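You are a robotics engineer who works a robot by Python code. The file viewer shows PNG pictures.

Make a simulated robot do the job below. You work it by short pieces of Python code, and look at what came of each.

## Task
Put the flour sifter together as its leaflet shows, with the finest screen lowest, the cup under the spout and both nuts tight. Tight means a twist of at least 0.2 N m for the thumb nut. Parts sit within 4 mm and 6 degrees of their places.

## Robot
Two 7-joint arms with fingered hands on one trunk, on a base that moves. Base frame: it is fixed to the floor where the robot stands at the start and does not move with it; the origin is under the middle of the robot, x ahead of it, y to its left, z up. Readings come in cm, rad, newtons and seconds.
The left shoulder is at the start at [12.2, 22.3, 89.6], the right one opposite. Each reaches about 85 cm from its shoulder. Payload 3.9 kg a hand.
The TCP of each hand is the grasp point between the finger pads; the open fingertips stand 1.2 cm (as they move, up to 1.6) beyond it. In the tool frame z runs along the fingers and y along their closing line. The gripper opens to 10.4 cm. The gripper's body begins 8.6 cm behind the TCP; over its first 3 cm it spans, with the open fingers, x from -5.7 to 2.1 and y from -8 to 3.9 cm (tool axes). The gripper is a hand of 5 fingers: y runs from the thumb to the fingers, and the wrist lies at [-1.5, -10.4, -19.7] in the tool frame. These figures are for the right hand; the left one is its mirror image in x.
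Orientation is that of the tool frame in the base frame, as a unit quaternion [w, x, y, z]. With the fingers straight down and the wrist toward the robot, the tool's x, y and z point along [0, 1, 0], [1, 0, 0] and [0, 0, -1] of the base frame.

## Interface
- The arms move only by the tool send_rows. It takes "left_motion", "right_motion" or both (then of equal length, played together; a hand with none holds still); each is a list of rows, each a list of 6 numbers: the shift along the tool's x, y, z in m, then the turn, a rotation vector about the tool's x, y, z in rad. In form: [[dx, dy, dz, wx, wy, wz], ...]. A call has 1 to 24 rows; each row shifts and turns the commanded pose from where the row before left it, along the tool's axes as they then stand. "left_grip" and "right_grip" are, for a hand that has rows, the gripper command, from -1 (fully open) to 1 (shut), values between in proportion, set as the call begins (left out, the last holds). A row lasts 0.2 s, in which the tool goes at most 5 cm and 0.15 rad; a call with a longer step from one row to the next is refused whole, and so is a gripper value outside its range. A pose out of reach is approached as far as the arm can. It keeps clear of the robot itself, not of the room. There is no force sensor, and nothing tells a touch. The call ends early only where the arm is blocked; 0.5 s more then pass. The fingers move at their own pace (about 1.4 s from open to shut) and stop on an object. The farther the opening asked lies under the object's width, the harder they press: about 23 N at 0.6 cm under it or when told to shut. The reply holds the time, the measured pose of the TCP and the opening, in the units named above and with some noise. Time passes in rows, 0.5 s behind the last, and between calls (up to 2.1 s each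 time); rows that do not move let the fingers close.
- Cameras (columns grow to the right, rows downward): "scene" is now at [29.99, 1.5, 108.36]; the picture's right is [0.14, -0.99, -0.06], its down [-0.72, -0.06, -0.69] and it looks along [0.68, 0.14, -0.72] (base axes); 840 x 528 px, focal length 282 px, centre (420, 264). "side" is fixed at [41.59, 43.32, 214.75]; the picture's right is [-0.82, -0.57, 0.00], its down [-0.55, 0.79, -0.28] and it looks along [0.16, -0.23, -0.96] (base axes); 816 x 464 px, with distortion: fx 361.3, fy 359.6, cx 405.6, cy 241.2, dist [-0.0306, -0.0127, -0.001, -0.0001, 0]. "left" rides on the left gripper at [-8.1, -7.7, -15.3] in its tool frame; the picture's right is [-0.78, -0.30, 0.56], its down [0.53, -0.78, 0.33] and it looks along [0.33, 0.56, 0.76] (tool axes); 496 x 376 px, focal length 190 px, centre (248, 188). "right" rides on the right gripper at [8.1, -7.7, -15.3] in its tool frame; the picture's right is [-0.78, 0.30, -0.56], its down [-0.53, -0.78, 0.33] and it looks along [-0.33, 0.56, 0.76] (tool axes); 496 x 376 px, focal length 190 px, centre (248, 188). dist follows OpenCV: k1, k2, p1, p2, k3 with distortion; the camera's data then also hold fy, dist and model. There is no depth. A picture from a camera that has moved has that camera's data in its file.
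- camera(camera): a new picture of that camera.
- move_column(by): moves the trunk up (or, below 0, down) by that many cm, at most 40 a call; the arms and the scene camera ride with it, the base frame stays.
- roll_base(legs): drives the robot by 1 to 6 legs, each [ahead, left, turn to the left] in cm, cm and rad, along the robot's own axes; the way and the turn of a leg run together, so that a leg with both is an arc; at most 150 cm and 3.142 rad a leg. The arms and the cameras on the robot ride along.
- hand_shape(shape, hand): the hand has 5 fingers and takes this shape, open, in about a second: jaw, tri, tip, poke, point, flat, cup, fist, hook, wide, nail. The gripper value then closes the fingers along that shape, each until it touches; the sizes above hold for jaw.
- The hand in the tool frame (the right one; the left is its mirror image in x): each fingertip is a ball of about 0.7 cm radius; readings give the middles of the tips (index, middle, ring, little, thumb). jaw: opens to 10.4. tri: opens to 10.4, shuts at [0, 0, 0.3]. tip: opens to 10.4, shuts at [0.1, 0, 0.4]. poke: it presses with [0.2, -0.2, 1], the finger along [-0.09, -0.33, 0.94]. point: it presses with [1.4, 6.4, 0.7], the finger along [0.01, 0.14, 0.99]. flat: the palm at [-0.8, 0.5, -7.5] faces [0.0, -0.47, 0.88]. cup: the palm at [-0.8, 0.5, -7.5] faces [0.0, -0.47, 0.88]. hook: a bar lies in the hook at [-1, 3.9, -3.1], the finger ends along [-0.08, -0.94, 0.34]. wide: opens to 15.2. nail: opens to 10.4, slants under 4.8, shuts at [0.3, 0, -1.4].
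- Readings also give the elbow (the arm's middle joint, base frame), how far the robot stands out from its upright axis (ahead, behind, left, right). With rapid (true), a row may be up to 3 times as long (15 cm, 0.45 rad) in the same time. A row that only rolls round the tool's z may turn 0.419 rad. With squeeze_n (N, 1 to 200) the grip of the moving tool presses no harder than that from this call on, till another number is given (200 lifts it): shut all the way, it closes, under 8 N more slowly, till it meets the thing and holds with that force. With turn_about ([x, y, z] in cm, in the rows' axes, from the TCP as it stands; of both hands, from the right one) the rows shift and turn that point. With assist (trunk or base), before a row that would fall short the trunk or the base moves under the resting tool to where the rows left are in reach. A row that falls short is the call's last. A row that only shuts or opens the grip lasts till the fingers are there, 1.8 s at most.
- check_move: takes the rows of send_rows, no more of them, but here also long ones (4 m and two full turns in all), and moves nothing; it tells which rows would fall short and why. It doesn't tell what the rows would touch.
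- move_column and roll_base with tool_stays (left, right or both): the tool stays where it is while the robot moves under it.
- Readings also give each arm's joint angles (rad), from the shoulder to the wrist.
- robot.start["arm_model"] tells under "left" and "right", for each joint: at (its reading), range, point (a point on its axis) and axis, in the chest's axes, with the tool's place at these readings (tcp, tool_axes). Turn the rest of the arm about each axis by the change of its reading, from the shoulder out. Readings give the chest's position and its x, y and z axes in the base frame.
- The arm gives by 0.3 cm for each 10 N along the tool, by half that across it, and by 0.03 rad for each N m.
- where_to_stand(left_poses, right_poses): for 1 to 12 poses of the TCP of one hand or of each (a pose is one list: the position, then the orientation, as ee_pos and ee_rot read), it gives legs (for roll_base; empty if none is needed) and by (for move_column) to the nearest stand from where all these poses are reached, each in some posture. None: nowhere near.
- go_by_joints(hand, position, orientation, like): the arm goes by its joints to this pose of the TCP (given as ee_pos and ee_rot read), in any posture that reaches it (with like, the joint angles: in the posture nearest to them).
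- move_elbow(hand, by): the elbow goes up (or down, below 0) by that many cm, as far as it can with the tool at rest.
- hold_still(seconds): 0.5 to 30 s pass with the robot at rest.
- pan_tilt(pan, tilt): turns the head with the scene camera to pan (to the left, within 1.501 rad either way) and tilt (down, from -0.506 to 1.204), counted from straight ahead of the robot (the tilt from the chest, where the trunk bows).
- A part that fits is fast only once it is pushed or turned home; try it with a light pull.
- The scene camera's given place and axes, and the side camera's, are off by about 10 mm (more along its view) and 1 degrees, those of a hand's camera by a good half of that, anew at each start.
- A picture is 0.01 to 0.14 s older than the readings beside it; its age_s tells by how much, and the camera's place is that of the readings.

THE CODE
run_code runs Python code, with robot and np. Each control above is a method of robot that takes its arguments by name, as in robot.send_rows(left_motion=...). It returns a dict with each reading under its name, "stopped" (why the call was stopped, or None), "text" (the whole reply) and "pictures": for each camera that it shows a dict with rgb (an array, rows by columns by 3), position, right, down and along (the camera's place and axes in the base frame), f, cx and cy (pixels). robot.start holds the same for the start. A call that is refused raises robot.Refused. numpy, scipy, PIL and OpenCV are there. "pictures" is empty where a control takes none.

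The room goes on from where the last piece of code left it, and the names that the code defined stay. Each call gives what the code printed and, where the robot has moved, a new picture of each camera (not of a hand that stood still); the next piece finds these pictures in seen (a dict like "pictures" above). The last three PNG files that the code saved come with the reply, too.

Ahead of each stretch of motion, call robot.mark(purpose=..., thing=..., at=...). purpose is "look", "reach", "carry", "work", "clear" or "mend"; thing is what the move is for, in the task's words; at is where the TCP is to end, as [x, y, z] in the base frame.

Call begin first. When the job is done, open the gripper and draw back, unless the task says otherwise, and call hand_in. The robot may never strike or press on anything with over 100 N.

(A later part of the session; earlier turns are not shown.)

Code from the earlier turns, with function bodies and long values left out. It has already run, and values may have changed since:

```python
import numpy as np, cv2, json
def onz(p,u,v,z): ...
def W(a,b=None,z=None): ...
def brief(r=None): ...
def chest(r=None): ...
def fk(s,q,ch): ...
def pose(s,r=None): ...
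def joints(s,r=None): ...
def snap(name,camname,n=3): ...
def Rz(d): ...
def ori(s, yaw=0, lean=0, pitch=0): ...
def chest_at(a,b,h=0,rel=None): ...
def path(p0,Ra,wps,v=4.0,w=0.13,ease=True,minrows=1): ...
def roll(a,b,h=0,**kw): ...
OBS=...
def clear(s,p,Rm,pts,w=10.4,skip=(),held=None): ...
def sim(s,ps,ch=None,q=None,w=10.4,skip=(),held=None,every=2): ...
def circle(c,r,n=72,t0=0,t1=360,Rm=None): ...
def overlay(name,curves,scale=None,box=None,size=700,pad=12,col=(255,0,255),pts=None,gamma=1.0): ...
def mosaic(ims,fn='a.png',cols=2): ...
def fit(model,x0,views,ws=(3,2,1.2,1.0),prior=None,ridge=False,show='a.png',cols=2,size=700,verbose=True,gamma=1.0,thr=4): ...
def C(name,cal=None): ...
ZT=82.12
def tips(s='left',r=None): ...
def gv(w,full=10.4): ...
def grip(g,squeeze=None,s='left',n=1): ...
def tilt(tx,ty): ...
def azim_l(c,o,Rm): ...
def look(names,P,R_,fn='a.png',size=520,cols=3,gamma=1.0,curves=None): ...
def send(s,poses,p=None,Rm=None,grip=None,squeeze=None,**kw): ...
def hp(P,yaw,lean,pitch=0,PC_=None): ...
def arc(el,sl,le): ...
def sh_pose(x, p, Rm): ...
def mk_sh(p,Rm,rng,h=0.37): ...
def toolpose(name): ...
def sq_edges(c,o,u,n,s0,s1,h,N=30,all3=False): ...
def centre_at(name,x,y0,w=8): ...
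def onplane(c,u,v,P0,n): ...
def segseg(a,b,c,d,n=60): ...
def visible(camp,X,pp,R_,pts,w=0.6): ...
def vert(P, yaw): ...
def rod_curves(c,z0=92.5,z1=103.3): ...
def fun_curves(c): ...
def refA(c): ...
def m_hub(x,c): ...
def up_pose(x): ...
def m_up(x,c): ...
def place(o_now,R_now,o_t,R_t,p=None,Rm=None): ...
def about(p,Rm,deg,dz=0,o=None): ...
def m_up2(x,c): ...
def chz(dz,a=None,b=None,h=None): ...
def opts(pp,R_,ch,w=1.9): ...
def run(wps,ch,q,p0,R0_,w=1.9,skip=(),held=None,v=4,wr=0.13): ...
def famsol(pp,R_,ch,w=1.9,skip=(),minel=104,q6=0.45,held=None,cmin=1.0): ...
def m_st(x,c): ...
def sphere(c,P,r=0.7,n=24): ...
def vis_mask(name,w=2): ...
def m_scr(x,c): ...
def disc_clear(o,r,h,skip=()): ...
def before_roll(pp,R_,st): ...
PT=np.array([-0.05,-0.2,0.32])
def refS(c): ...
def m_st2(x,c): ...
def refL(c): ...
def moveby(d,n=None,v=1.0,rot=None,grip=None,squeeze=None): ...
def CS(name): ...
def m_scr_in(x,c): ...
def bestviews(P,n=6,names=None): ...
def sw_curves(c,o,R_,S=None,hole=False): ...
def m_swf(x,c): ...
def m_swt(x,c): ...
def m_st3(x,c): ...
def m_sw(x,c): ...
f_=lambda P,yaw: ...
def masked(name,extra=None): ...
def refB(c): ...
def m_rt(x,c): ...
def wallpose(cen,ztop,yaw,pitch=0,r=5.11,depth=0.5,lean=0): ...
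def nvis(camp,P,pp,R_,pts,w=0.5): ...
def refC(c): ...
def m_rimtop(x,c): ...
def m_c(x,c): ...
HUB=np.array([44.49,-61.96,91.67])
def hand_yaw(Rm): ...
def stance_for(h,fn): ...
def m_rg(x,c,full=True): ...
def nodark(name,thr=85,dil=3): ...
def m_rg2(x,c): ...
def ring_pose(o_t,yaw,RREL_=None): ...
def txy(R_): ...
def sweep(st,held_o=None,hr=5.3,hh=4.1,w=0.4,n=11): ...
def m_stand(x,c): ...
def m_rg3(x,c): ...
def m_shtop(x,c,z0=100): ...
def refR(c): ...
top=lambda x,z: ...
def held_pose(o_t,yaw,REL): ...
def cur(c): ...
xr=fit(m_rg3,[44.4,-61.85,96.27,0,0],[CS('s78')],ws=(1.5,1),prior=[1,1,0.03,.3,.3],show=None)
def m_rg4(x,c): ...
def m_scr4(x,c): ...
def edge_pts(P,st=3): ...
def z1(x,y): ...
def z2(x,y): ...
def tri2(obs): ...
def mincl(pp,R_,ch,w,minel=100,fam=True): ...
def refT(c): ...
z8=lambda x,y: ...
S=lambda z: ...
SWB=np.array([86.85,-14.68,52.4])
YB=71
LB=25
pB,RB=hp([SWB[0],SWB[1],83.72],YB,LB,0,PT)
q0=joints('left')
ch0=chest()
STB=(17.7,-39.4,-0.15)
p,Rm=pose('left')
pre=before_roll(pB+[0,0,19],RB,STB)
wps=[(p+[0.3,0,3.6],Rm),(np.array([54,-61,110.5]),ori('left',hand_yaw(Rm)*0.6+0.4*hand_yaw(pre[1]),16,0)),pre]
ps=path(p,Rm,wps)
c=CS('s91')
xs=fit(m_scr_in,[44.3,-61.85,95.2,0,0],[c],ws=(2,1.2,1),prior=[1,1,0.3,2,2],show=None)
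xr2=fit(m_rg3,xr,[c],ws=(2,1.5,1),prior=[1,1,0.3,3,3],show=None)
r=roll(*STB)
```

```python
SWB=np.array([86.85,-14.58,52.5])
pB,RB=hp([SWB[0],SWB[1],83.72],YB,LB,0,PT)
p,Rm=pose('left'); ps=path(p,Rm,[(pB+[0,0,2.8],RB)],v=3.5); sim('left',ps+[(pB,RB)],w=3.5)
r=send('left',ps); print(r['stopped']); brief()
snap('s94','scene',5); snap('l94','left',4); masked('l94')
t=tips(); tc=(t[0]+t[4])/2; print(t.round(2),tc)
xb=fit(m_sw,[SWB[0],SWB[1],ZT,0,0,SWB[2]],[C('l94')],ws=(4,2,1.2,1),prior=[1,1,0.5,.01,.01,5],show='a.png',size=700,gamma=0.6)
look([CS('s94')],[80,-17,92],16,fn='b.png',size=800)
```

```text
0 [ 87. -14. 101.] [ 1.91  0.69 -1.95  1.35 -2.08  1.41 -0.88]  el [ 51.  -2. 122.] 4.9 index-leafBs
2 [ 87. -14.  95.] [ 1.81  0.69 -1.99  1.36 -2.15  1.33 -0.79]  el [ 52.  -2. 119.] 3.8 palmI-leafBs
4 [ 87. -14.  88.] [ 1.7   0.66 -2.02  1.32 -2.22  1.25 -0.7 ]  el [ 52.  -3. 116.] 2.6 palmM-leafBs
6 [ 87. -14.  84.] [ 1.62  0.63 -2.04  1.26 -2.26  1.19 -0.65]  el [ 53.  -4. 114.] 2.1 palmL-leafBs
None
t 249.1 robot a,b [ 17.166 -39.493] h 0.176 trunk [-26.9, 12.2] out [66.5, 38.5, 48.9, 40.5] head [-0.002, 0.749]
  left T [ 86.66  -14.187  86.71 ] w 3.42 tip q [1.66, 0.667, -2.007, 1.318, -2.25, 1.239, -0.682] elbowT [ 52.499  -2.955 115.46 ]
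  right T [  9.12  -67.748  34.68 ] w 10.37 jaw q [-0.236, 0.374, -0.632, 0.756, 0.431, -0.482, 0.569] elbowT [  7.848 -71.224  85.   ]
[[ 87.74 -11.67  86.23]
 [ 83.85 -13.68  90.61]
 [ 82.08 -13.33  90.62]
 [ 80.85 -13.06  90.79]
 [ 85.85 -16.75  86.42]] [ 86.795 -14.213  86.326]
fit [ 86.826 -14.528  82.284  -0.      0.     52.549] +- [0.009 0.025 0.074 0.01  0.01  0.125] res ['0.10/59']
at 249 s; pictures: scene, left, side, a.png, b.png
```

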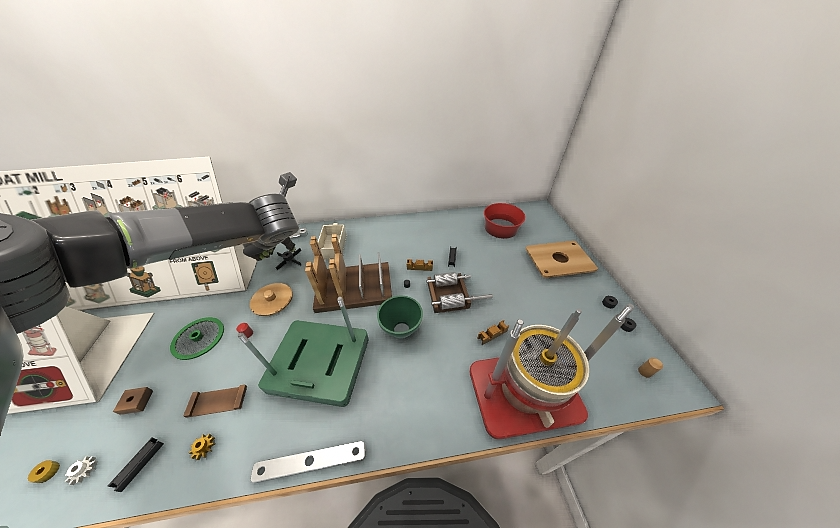

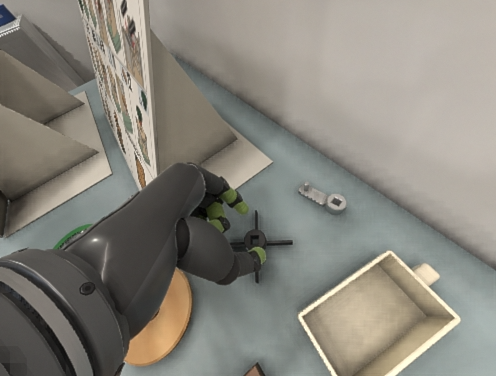

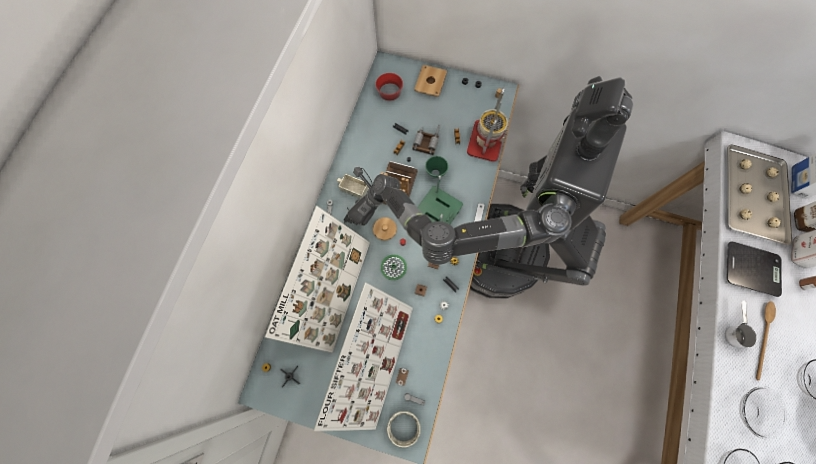

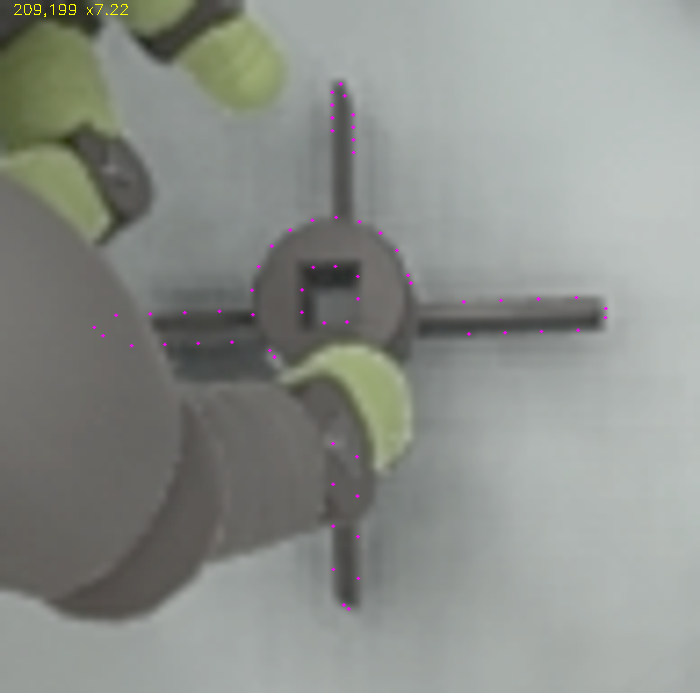

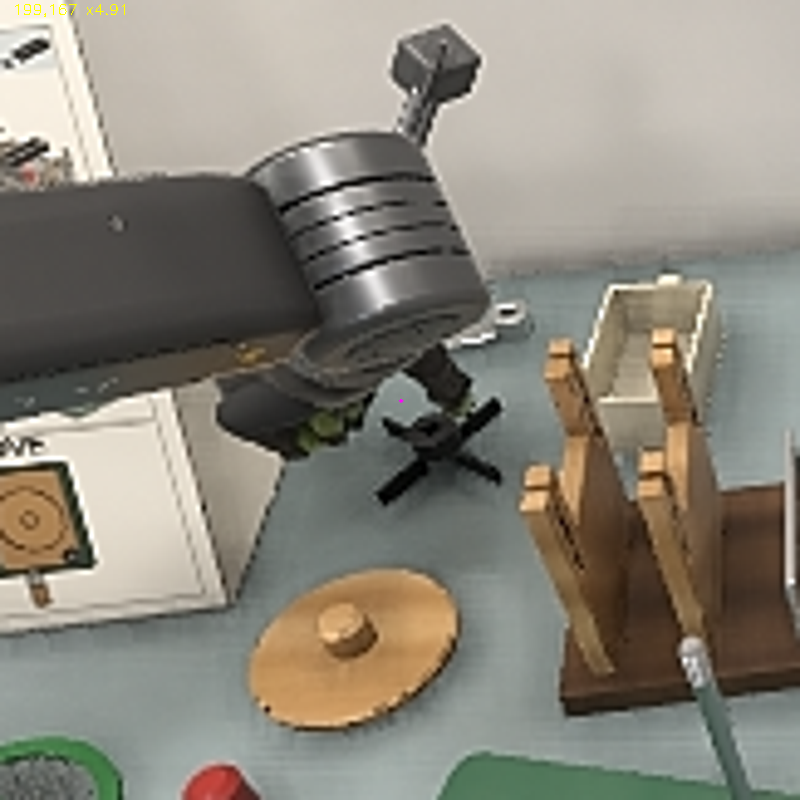

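```python
p,Rm=pose('left')
d=np.array([0.1,-0.14,0]); ps=[(p+d+[0,0,-1.1],Rm),(p+d+[0,0,-2.0],Rm),(p+d+[0,0,-2.53],Rm)]
r=send('left',ps); print(r['stopped']); t=tips(); print((t[0]+t[4])/2)
snap('l95','left',4); masked('l95')
r=grip(1,squeeze=10); t=tips(); print((t[0]+t[4])/2)
robot.mark(purpose='carry',thing='sweeper',at=W(HUB[0],HUB[1],97.6).tolist())
p,Rm=pose('left')
r=send('left',[(p,Rm),(p,Rm),(p+[0,0,0.6],Rm),(p+[0,0,1.8],Rm),(p+[0,0,3.2],Rm)]); print(r['stopped']); brief()
snap('l96','left',4); masked('l96'); snap('s96','scene',4); t=tips(); tc=(t[0]+t[4])/2; print(tc)
xb=fit(m_sw,[*(tc-[0,0,1.55]),0,0,52.5],[C('l96')],ws=(4,2,1.2,1),prior=[1,1,1,5,5,5],show='a.png',size=700,gamma=0.6)
xb2=fit(m_sw,xb,[CS('s96')],ws=(3,2,1.2,1),prior=[1,1,0.1,5,5,5],show='b.png',size=500,gamma=0.6)
```

```text
None
[ 86.995 -14.405  83.856]
width 1.88 [[-0.13, 1.59, 0.44], [0.93, -0.35, -5.33], [2.56, -0.69, -6.1], [3.58, -0.8, -6.7], [0.06, -1.83, 0.29]]
[ 86.981 -14.538  83.964]
None
t 253.0 robot a,b [ 17.166 -39.493] h 0.176 trunk [-26.9, 12.2] out [66.5, 38.4, 48.8, 40.3] head [-0.002, 0.749]
  left T [ 86.872 -14.216  87.4  ] w 1.87 tip q [1.674, 0.661, -2.018, 1.312, -2.234, 1.237, -0.688] elbowT [ 52.632  -2.873 115.77 ]
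  right T [  9.104 -67.732  34.66 ] w 10.37 jaw q [-0.23, 0.368, -0.635, 0.737, 0.44, -0.473, 0.56] elbowT [  8.057 -71.072  85.4  ]
[ 87.009 -14.405  87.064]
fit [ 86.812 -14.461  85.432  -1.979   1.069  50.682] +- [0.019 0.033 0.078 0.924 0.668 0.322] res ['0.15/47']
fit [ 86.783 -14.399  85.462  -0.122   0.54   50.868] +- [0.115 0.055 0.094 0.809 0.438 0.415] res ['0.09/100']
at 253 s; pictures: scene, left, side, a.png, b.png
```

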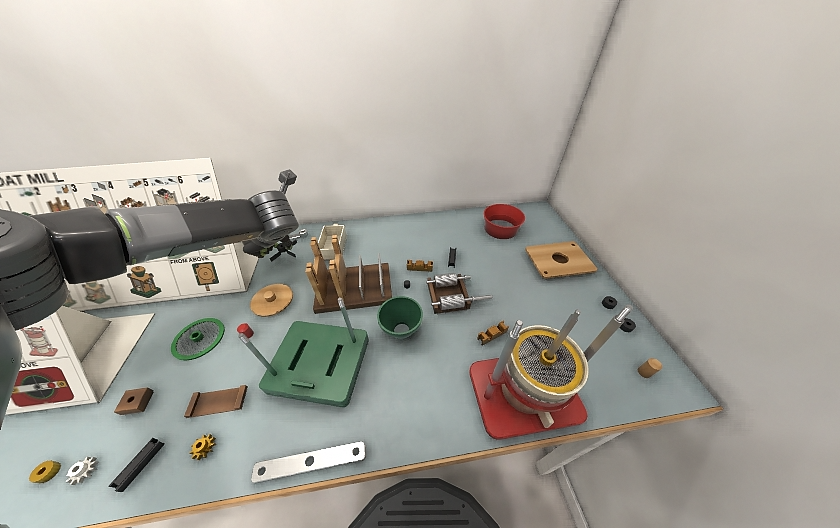

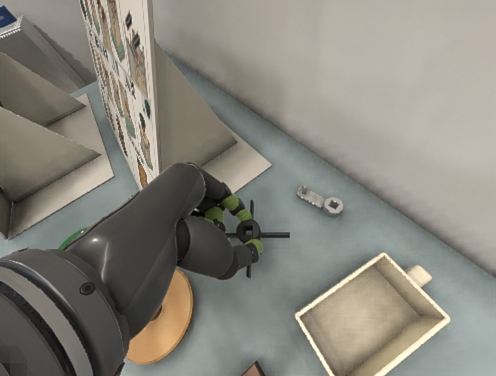

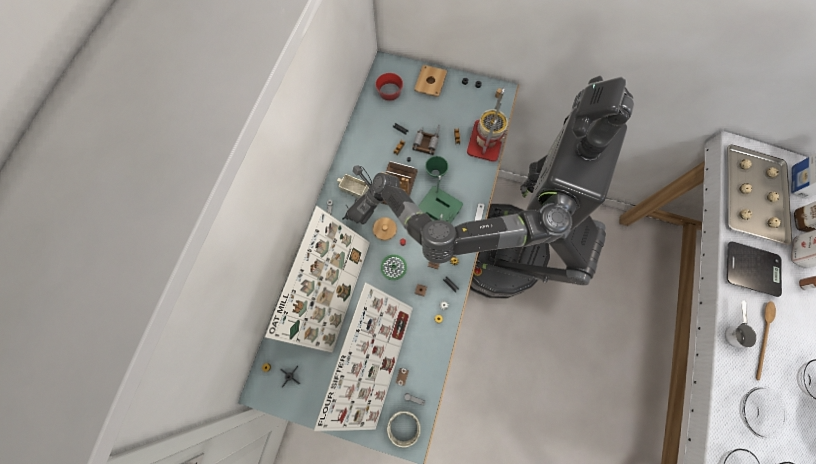

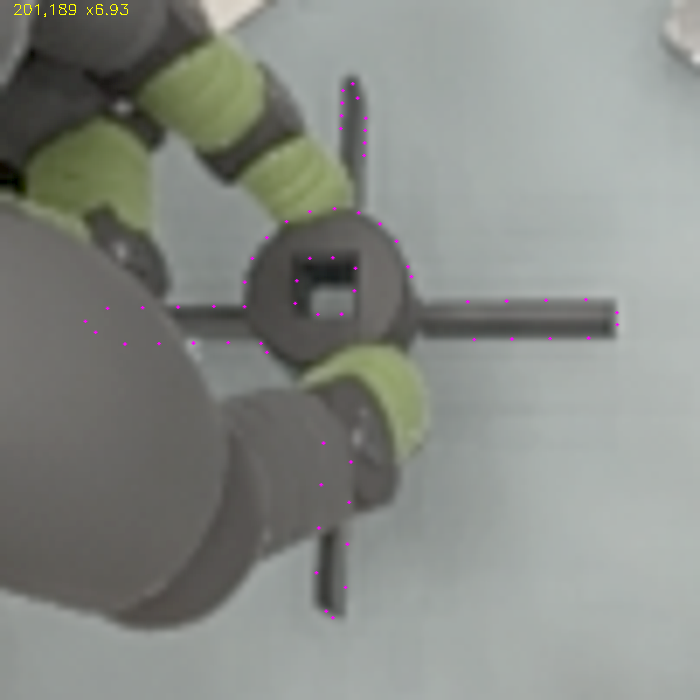

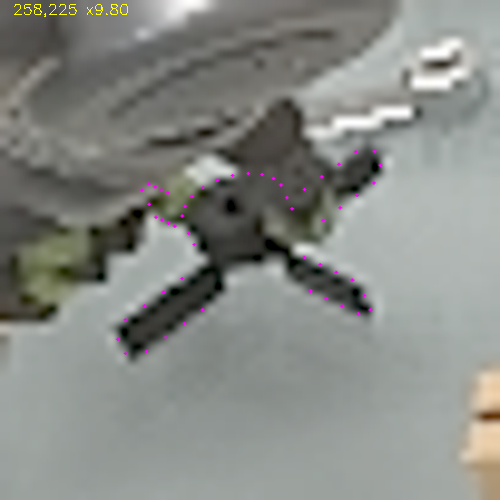

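```python
p,Rm=pose('left'); print(hand_yaw(Rm))
BREL=(Rm.T@(np.array([86.83,-14.44,85.45])-p),Rm.T@tilt(-0.8,0.7)@Rz(50.8))
xsh=fit(lambda x,c:m_shtop(x,c,98),[44.45,-61.9,0,0,-17],[CS('s91'),CS('s93')],ws=(3,2,1.2,1),prior=[.2,.2,2,2,10],show='a.png',size=600); print(top(xsh,107.3))
def m_scr5(x,c):
    o=x[:3]; R_=tilt(x[3],x[4]); az=azim_l(c,o,R_); z=R_[:,2]
    return [circle(o+0.36*z,4.0,80,0,360,R_),circle(o+1.42*z,0.95,14,az-80,az+80,R_)]
def yel(name):
    c=CS(name); f=c['rgb'].astype(np.float32); y=np.clip((f[...,0]+f[...,1]-2*f[...,2])/(f.sum(2)+30)*300,0,255); c['rgb']=np.dstack([y,y,y]).astype(np.uint8); return c
xs=fit(m_scr5,[44.33,-61.84,95.2,0,0],[yel('s91'),yel('s93')],ws=(2,1.2,1),prior=[1,1,1,3,3],show='b.png',size=600)
xr2=fit(m_rg3,xr,[CS('s91'),CS('s93')],ws=(2,1.5,1),prior=[1,1,0.3,3,3],show=None)
```

```text
71.13566738127729
fit [ 44.345 -61.6     0.988   0.427 -28.553] +- [0.077 0.091 0.475 0.402 0.671] res ['0.26/116', '0.09/118']
[ 44.461 -61.869 107.297]
fit [ 44.594 -61.932  94.74   -0.389   2.86 ] +- [0.026 0.031 0.061 0.27  0.295] res ['0.27/90', '0.30/93']
fit [ 44.361 -61.865  96.218  -0.658  -0.948] +- [0.012 0.015 0.031 0.172 0.181] res ['0.12/135', '0.12/132']
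at 253 s; pictures: a.png, b.png
```

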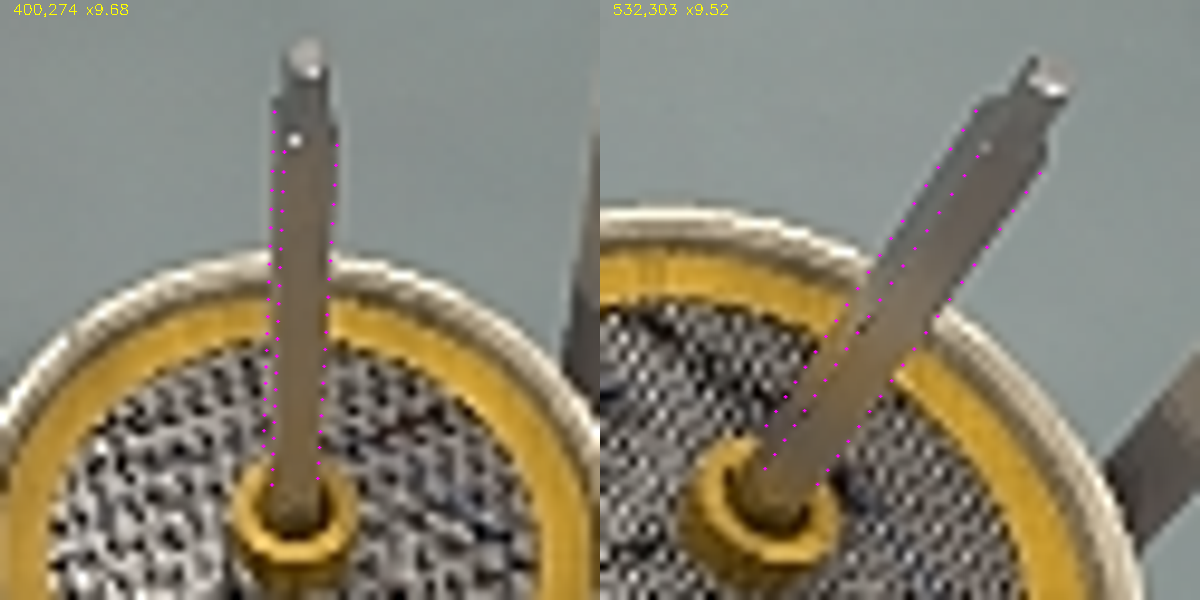

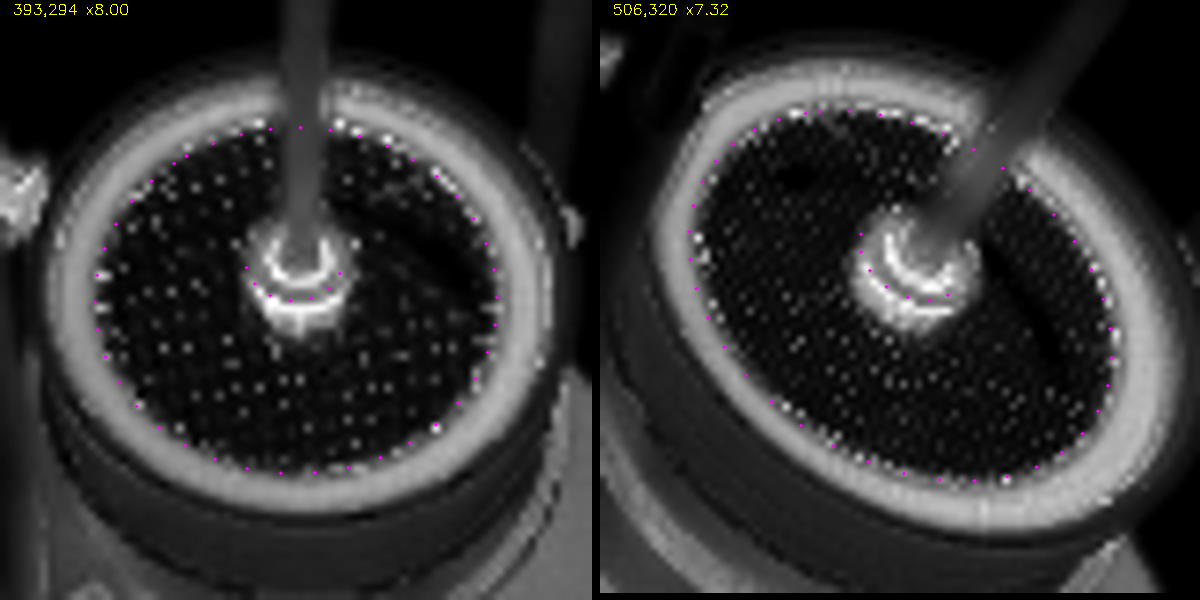

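```python
def yel(name):
    c=CS(name); f=c['rgb'].astype(np.float32); y=np.clip((f[...,0]+f[...,1]-2*f[...,2]),0,255); c['rgb']=np.dstack([y,y,y]).astype(np.uint8); return c
xs=fit(m_scr5,[44.33,-61.84,95.2,0,0],[yel('s91'),yel('s93')],ws=(2,1.2,1),prior=[1,1,1,3,3],show='b.png',size=500)
cl=C('l91')
def shcur(x,c):
    R_=tilt(x[2],x[3])@Rz(x[4]); o=np.r_[x[:2],91.67]; k=[o+R_@np.array([sx*.362,sy*.362,14.7]) for sx,sy in((1,1),(1,-1),(-1,-1),(-1,1))]
    return m_shtop(x,c,98)+[np.array(k)]
P=[44.45,-61.87,105]
ims=[overlay(cl,[np.array([P,P])],box=(225,212,275,262),size=600,gamma=0.7)]
for yw in (-17,-28): ims.append(overlay(cl,shcur([44.37,-61.85,0.1,0.3,yw],cl),box=(225,212,275,262),size=600,gamma=0.7))
mosaic(ims,'a.png',3)
```

```text
fit [ 44.468 -61.919  95.028   0.005   0.135] +- [0.021 0.024 0.047 0.235 0.232] res ['0.09/93', '0.09/92']
at 253 s; pictures: b.png, a.png
```

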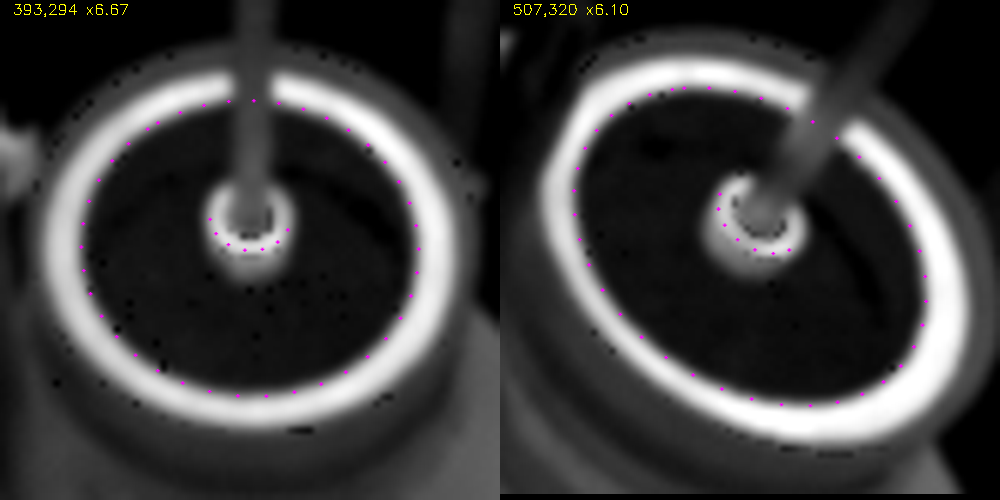

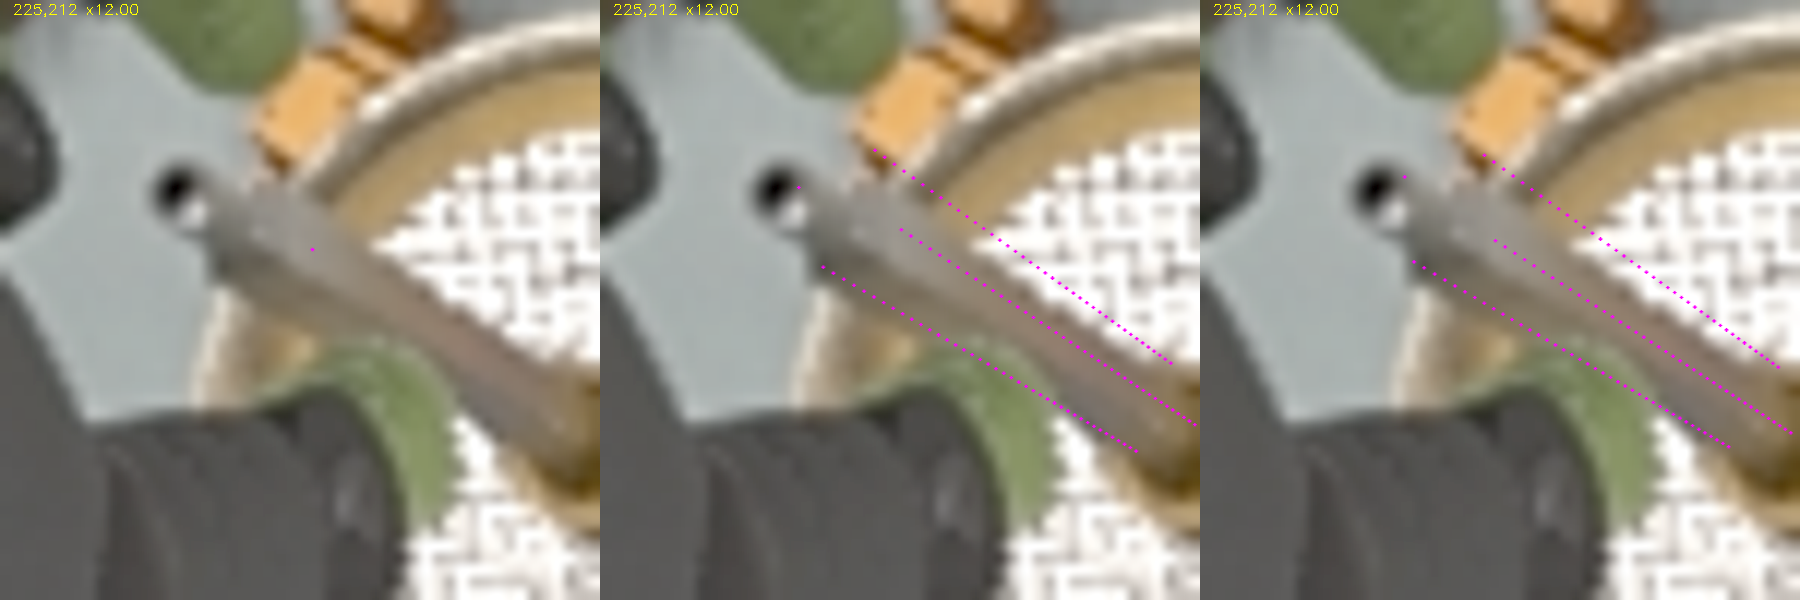

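```python
SHT=np.array([44.47,-61.88,107.3])
def sw_pose(o_t,yaw,REL):
    oo,RR=REL; Rh=Rz(yaw)@RR.T; return np.array(o_t,float)-Rh@oo,Rh
ST2=(17.3,-39.4,-0.72)
p,Rm=pose('left'); q0=joints('left')
up=sw_pose([86.0,-16.0,100],50.8,BREL)
ps=path(p,Rm,[(p+[0,0,6],Rm),up],v=3.2); q1=sim('left',ps,w=2.0)
ch2=chest_at(*ST2); c0=chest(); D=ch2[1]@c0[1].T; p1=ch2[0]+D@(up[0]-c0[0]); R1=D@up[1]; print(p1,hand_yaw(R1))
wps=[sw_pose([72,-63,106.5],-35,BREL),sw_pose([53,-63,109.5],-90,BREL),sw_pose([SHT[0],SHT[1],107.9],-112.5,BREL)]
ps2=path(p1,R1,wps,v=4,w=0.125); print(len(ps2)); q2=sim('left',ps2,ch=ch2,q=q1,w=2.0)
ps3=path(*ps2[-1],[sw_pose([SHT[0],SHT[1],95.56],-112.5,BREL)],v=3); sim('left',ps3,ch=ch2,q=q2,w=2.0,every=1,skip=('shaft',)); print(hand_yaw(ps3[-1][1]))
print([('%.1f %s-%s'%k) for k in clear('left',*ps3[-1],fk('left',q2,ch2)[2],2.4)[:8]])
```

```text
0 [ 87. -14.  89.] [ 1.7   0.66 -2.01  1.32 -2.21  1.26 -0.71]  el [ 52.  -3. 117.] 2.5 palmM-leafBs
2 [ 87. -14.  95.] [ 1.8   0.69 -1.98  1.36 -2.16  1.34 -0.79]  el [ 52.  -2. 119.] 3.9 palmI-leafBs
4 [ 86. -15. 101.] [ 1.9   0.68 -1.95  1.4  -2.11  1.43 -0.83]  el [ 51.  -2. 122.] 6.2 index-leafBs
5 [ 86. -16. 102.] [ 1.92  0.68 -1.95  1.4  -2.09  1.46 -0.84]  el [ 51.  -2. 122.] 7.0 index-leafBs
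[ 87.964 -56.963 101.953] 38.19397196610072
20
0 [ 87. -58. 103.] [ 1.94  0.69 -1.94  1.45 -2.1   1.44 -0.87]  el [ 66. -26. 123.] 13.1 index-wallB
2 [ 83. -60. 105.] [ 1.99  0.74 -1.91  1.59 -2.09  1.36 -1.  ]  el [ 66. -24. 124.] 14.9 upper-grodL
4 [ 79. -62. 106.] [ 2.02  0.78 -1.88  1.69 -2.05  1.27 -1.15]  el [ 66. -23. 124.] 15.0 upper-grodL
6 [ 75. -63. 108.] [ 2.05  0.82 -1.84  1.78 -1.98  1.18 -1.32]  el [ 66. -21. 125.] 15.0 upper-grodL
8 [ 70. -63. 109.] [ 2.07  0.87 -1.81  1.86 -1.89  1.09 -1.51]  el [ 65. -20. 125.] 14.9 upper-grodL
10 [ 66. -63. 110.] [ 2.07  0.9  -1.77  1.92 -1.76  1.01 -1.73]  el [ 65. -19. 124.] 14.8 upper-grodL
12 [ 61. -63. 111.] [ 2.07  0.9  -1.72  1.96 -1.6   0.96 -1.96]  el [ 65. -19. 124.] 14.4 thumb-shaft
14 [ 56. -63. 111.] [ 2.05  0.88 -1.66  1.98 -1.44  0.93 -2.18]  el [ 65. -20. 124.] 10.0 thumb-shaft
16 [ 51. -63. 111.] [ 2.01  0.83 -1.61  1.99 -1.3   0.91 -2.39]  el [ 66. -21. 124.] 5.8 thumb-shaft
18 [ 46. -62. 110.] [ 1.95  0.78 -1.56  2.03 -1.19  0.9  -2.57]  el [ 66. -23. 123.] 1.7 thumb-shaft
19 [ 45. -62. 110.] [ 1.93  0.76 -1.55  2.04 -1.17  0.9  -2.61]  el [ 66. -24. 123.] 1.3 thumb-shaft
0 [ 45. -62. 108.] [ 1.91  0.77 -1.57  2.06 -1.2   0.88 -2.61]  el [ 66. -24. 122.] 4.3 index-rodR
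1 [ 45. -62. 106.] [ 1.87  0.77 -1.6   2.08 -1.26  0.83 -2.6 ]  el [ 66. -24. 121.] 3.5 index-rodR
2 [ 45. -62. 104.] [ 1.84  0.78 -1.64  2.1  -1.32  0.79 -2.6 ]  el [ 67. -24. 120.] 2.8 index-rodR
3 [ 45. -62. 101.] [ 1.8   0.78 -1.68  2.11 -1.38  0.74 -2.59]  el [ 67. -24. 119.] 2.7 index-rodR
4 [ 45. -62.  99.] [ 1.75  0.78 -1.71  2.11 -1.44  0.7  -2.59]  el [ 67. -24. 118.] 2.3 wrist-rodL
5 [ 45. -62.  98.] [ 1.74  0.78 -1.73  2.11 -1.47  0.68 -2.59]  el [ 67. -24. 118.] 2.2 wrist-rodL
-92.16095481387693
['0.1 thumb-shaft', '0.6 index-shaft', '0.9 palmI-shaft', '1.3 ring-shaft', '2.2 wrist-rodL', '2.3 little-shaft', '2.4 index-ring1', '2.6 wrist-shaft']
at 253 s; pictures: none, as the robot has not moved
```

```python
r=send('left',ps); print(r['stopped'])
r=roll(*ST2); print(r['stopped']); brief()
p,Rm=pose('left'); ps2=path(p,Rm,wps,v=4,w=0.125); r=send('left',ps2); print(r['stopped']); brief()
snap('s97','scene',5); snap('l97','left',4); masked('l97')
p,Rm=pose('left'); o=p+Rm@BREL[0]; t=tips(); tc=(t[0]+t[4])/2; print(o,tc)
xb2=fit(m_sw,[*o,0,0,-22.5],[CS('s97')],ws=(3,2,1.2,1),prior=[1,1,0.1,5,5,5],show='b.png',size=700,gamma=0.6)
xb=fit(m_sw,[*o,0,0,-22.5],[C('l97')],ws=(4,2,1.2,1),prior=[1,1,1,5,5,5],show='a.png',size=700,gamma=0.6)
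```

```text
None
None
t 257.5 robot a,b [ 17.713 -39.528] h -0.412 trunk [-27.1, 12.0] out [65.8, 38.4, 49.4, 40.3] head [-0.002, 0.749]
  left T [ 87.524 -57.45  101.89 ] w 1.84 tip q [1.915, 0.688, -1.927, 1.421, -2.11, 1.47, -0.833] elbowT [ 66.191 -26.909 122.5  ]
  right T [ -4.997 -58.417  34.57 ] w 10.37 jaw q [-0.23, 0.37, -0.635, 0.738, 0.438, -0.475, 0.562] elbowT [ -8.025 -60.519  85.33 ]
None
t 262.4 robot a,b [ 17.704 -39.525] h -0.412 trunk [-27.1, 12.0] out [44.1, 38.4, 50.3, 40.3] head [-0.002, 0.749]
  left T [ 44.685 -62.017 109.81 ] w 1.84 tip q [1.904, 0.778, -1.517, 2.047, -1.194, 0.923, -2.604] elbowT [ 66.103 -24.129 122.49 ]
  right T [ -5.019 -58.421  34.55 ] w 10.37 jaw q [-0.225, 0.365, -0.639, 0.726, 0.443, -0.469, 0.557] elbowT [ -7.607 -60.721  85.36 ]
[ 44.651 -61.824 107.856] [ 44.499 -61.88  109.473]
fit [ 44.623 -62.067 107.943  -0.01   -0.47  -22.945] +- [0.054 0.045 0.075 0.298 0.913 0.242] res ['0.17/104']
fit [ 44.713 -61.843 108.107   0.527   0.33  -24.096] +- [0.012 0.038 0.083 1.025 0.55  0.339] res ['0.17/48']
at 262 s; pictures: scene, right, left, side, b.png, a.png
```

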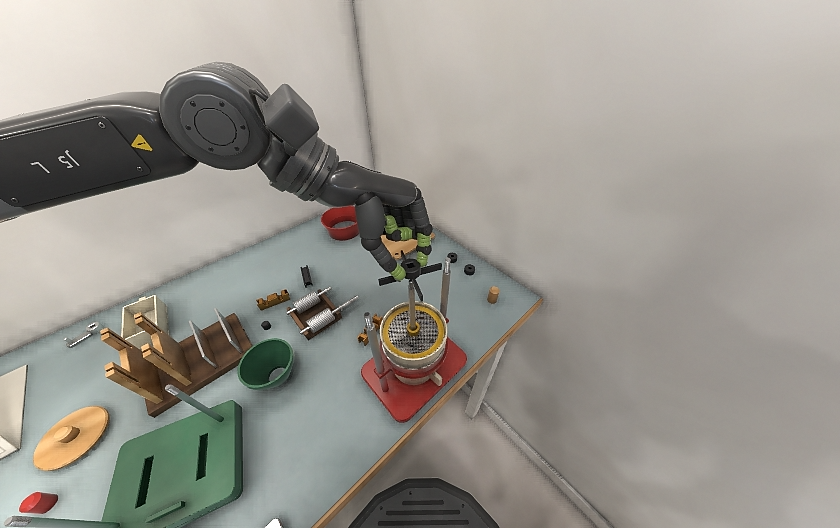

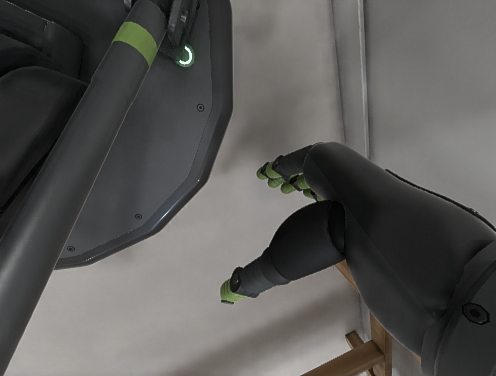

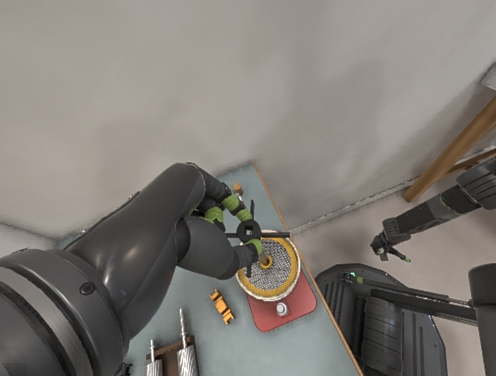

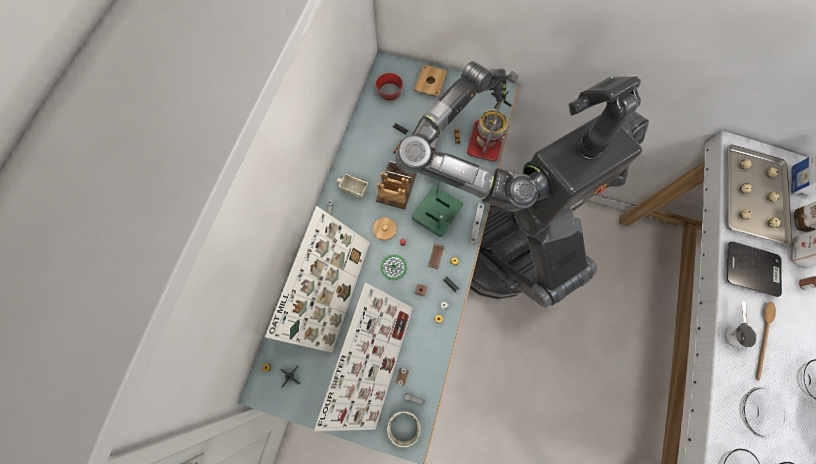

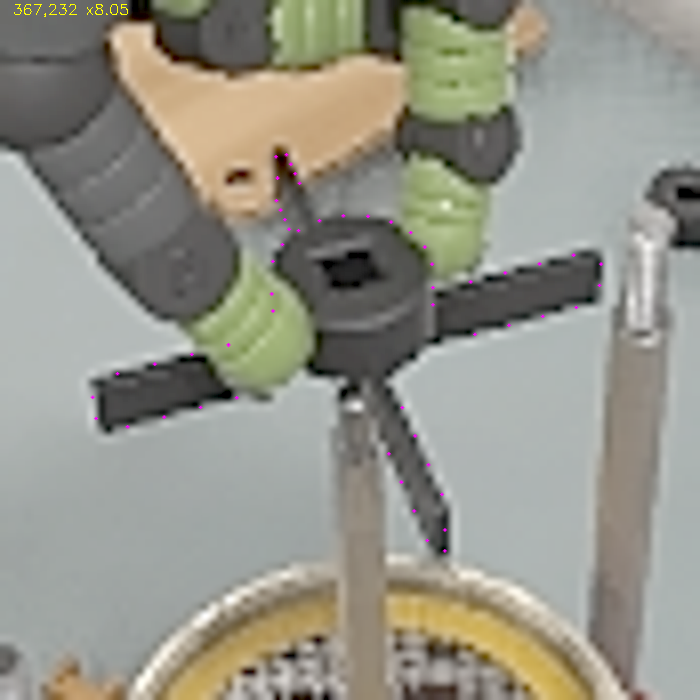

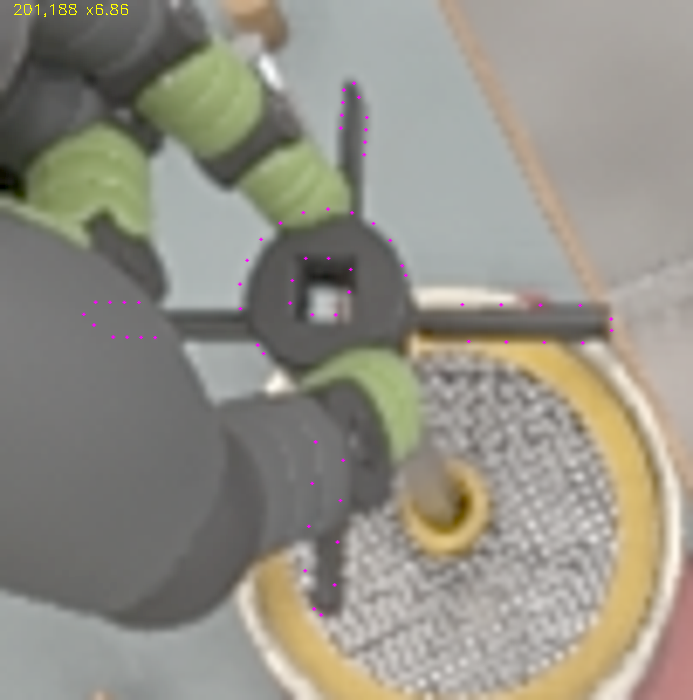

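```python
c=CS('s97'); pk=onz(c,367+353/8.05,232+400/8.05,107.28); print(pk)
xq=fit(lambda x,c:m_shtop(x,c,98),[44.45,-61.9,0,0,-23],[c],ws=(2,1.2,1),prior=[.05,.05,.3,.3,10],show=None); print(top(xq,107.3))
d=np.r_[(pk[:2]+top(xq,107.3)[:2])/2-xb2[:2],0]; print(d)
p,Rm=pose('left')
ps=[(p+d+[0,0,-0.6],Rm),(p+d+[0,0,-1.3],Rm),(p+d+[0,0,-1.9],Rm),(p+d+[0,0,-2.25],Rm)]
r=send('left',ps); print(r['stopped']); brief()
snap('s98','scene',5); snap('l98','left',4); masked('l98')
t=tips(); tc=(t[0]+t[4])/2; print(tc)
xb2=fit(m_sw,[*pk[:2],tc[2]-1.55,0,0,-22.5],[CS('s98')],ws=(3,2,1.2,1),prior=[1,1,0.1,5,5,5],show=None)
c=C('l98'); mosaic([overlay(CS('s98'),m_sw(xb2,CS('s98')),size=700,gamma=0.6),overlay(c,[np.array([[0,0,0.],[0,0,0]])],box=(230,212,270,252),size=700,gamma=0.6)],'a.png',2)
```

```text
[ 44.473 -61.86  107.28 ]
fit [ 44.457 -61.883  -0.03   -0.037 -32.735] +- [0.041 0.036 0.208 0.242 1.042] res ['0.28/119']
[ 44.447 -61.874 107.3  ]
[-0.163  0.2    0.   ]
None
t 263.5 robot a,b [ 17.704 -39.525] h -0.412 trunk [-27.1, 12.0] out [43.9, 38.4, 50.5, 40.3] head [-0.002, 0.749]
  left T [ 44.505 -62.052 107.77 ] w 1.84 tip q [1.868, 0.787, -1.541, 2.077, -1.248, 0.885, -2.592] elbowT [ 66.479 -23.759 121.43 ]
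  right T [ -5.013 -58.433  34.55 ] w 10.37 jaw q [-0.225, 0.365, -0.639, 0.726, 0.443, -0.469, 0.557] elbowT [ -7.607 -60.721  85.36 ]
[ 44.319 -61.915 107.433]
fit [ 44.344 -61.95  105.913   0.184   1.011 -23.344] +- [0.048 0.041 0.074 0.304 0.915 0.222] res ['0.12/104']
at 264 s; pictures: scene, left, side, a.png
```

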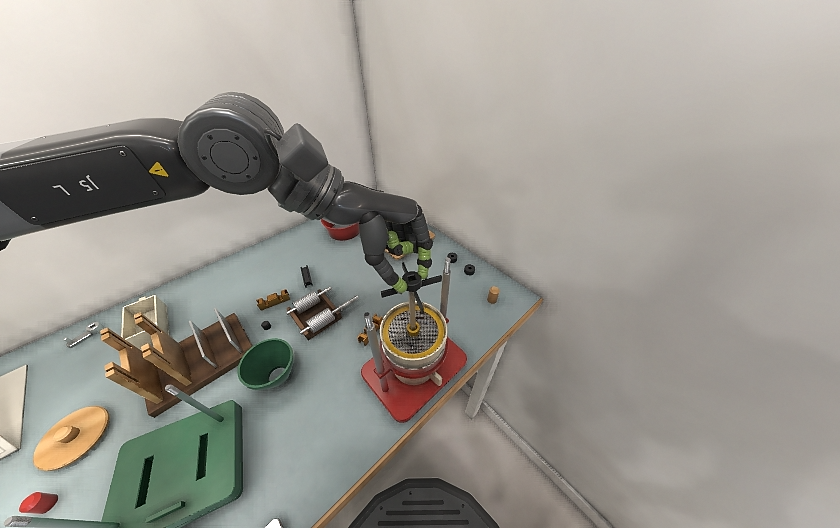

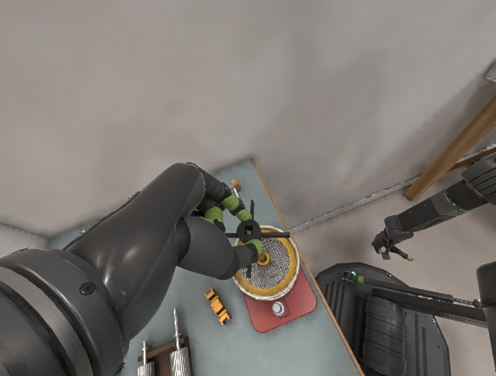

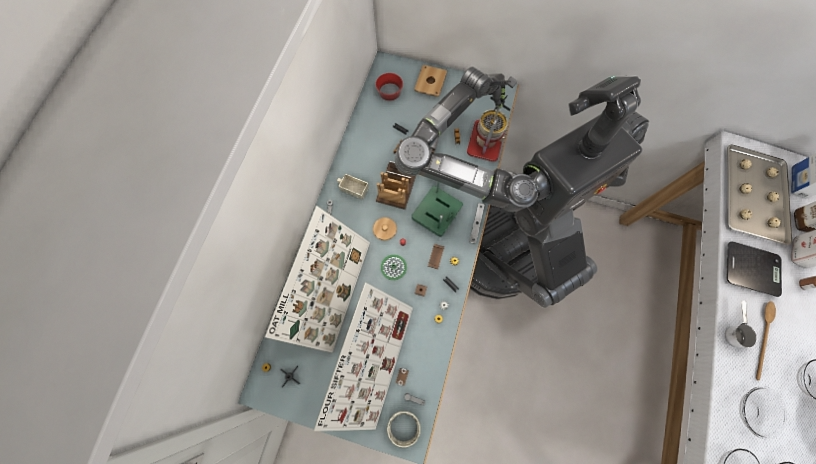

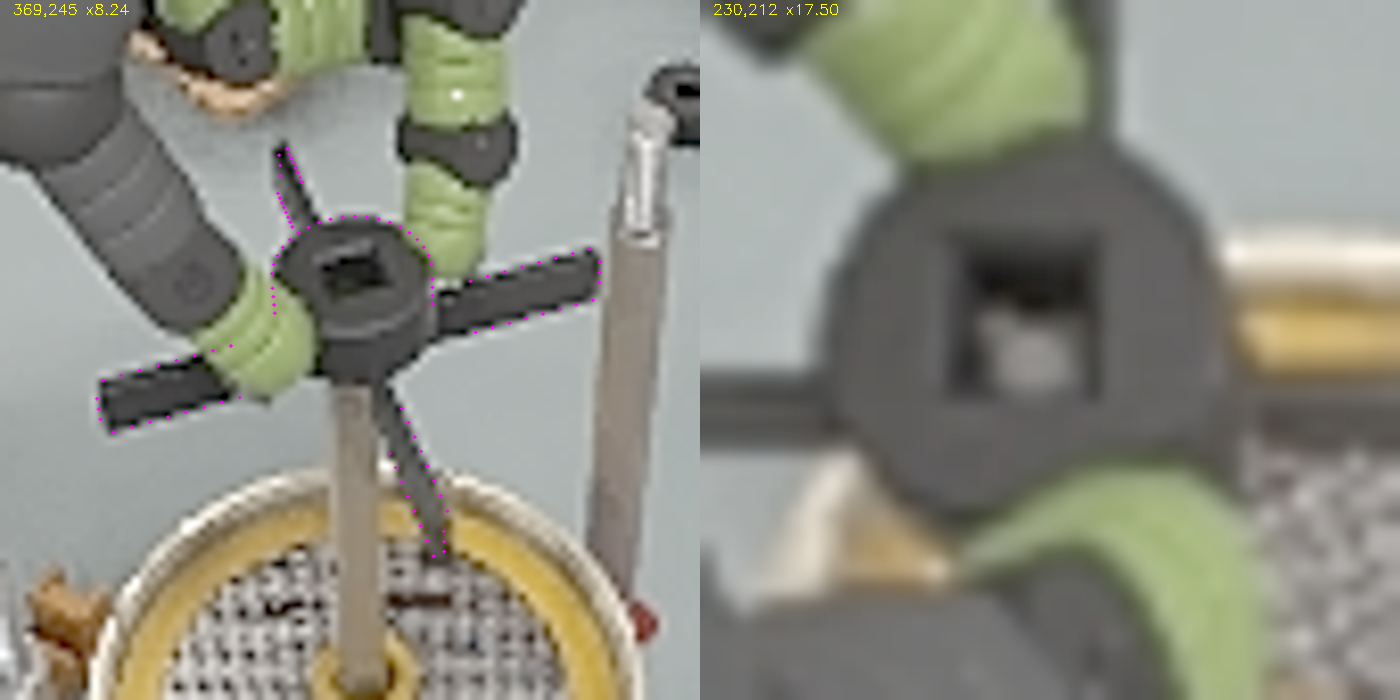

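```python
p,Rm=pose('left')
ps=[]
for dz in (-0.3,-0.7,-1.2,-1.8):
    pp,R_=about(p,Rm,-3,dz,o=np.array([44.4,-61.92,0])); ps.append((pp+[0.07,0.04,0],R_))
r=send('left',ps); print(r['stopped']); brief()
snap('s99','scene',5); snap('l99','left',4); masked('l99')
t=tips(); tc=(t[0]+t[4])/2; print(tc)
xb2=fit(m_sw,[*pk[:2],tc[2]-1.55,0,0,-26],[CS('s99')],ws=(3,2,1.2,1),prior=[1,1,0.3,5,5,5],show=None)
c=C('l99'); mosaic([overlay(CS('s99'),m_sw(xb2,CS('s99')),size=700,gamma=0.6),overlay(c,[np.array([[0,0,0.],[0,0,0]])],box=(230,212,270,252),size=700,gamma=0.6)],'a.png',2)
```

```text
None
t 264.6 robot a,b [ 17.704 -39.525] h -0.412 trunk [-27.1, 12.0] out [44.1, 38.4, 50.3, 40.3] head [-0.002, 0.749]
  left T [ 44.48  -62.064 106.02 ] w 1.84 tip q [1.829, 0.784, -1.562, 2.066, -1.232, 0.869, -2.677] elbowT [ 66.673 -24.413 120.41 ]
  right T [ -5.009 -58.424  34.55 ] w 10.37 jaw q [-0.225, 0.365, -0.639, 0.726, 0.443, -0.469, 0.557] elbowT [ -7.607 -60.721  85.36 ]
[ 44.3   -61.918 105.683]
fit [ 44.536 -62.005 103.848   0.3     1.045 -26.264] +- [0.067 0.056 0.111 0.415 1.017 0.209] res ['0.16/101']
at 265 s; pictures: scene, left, side, a.png
```

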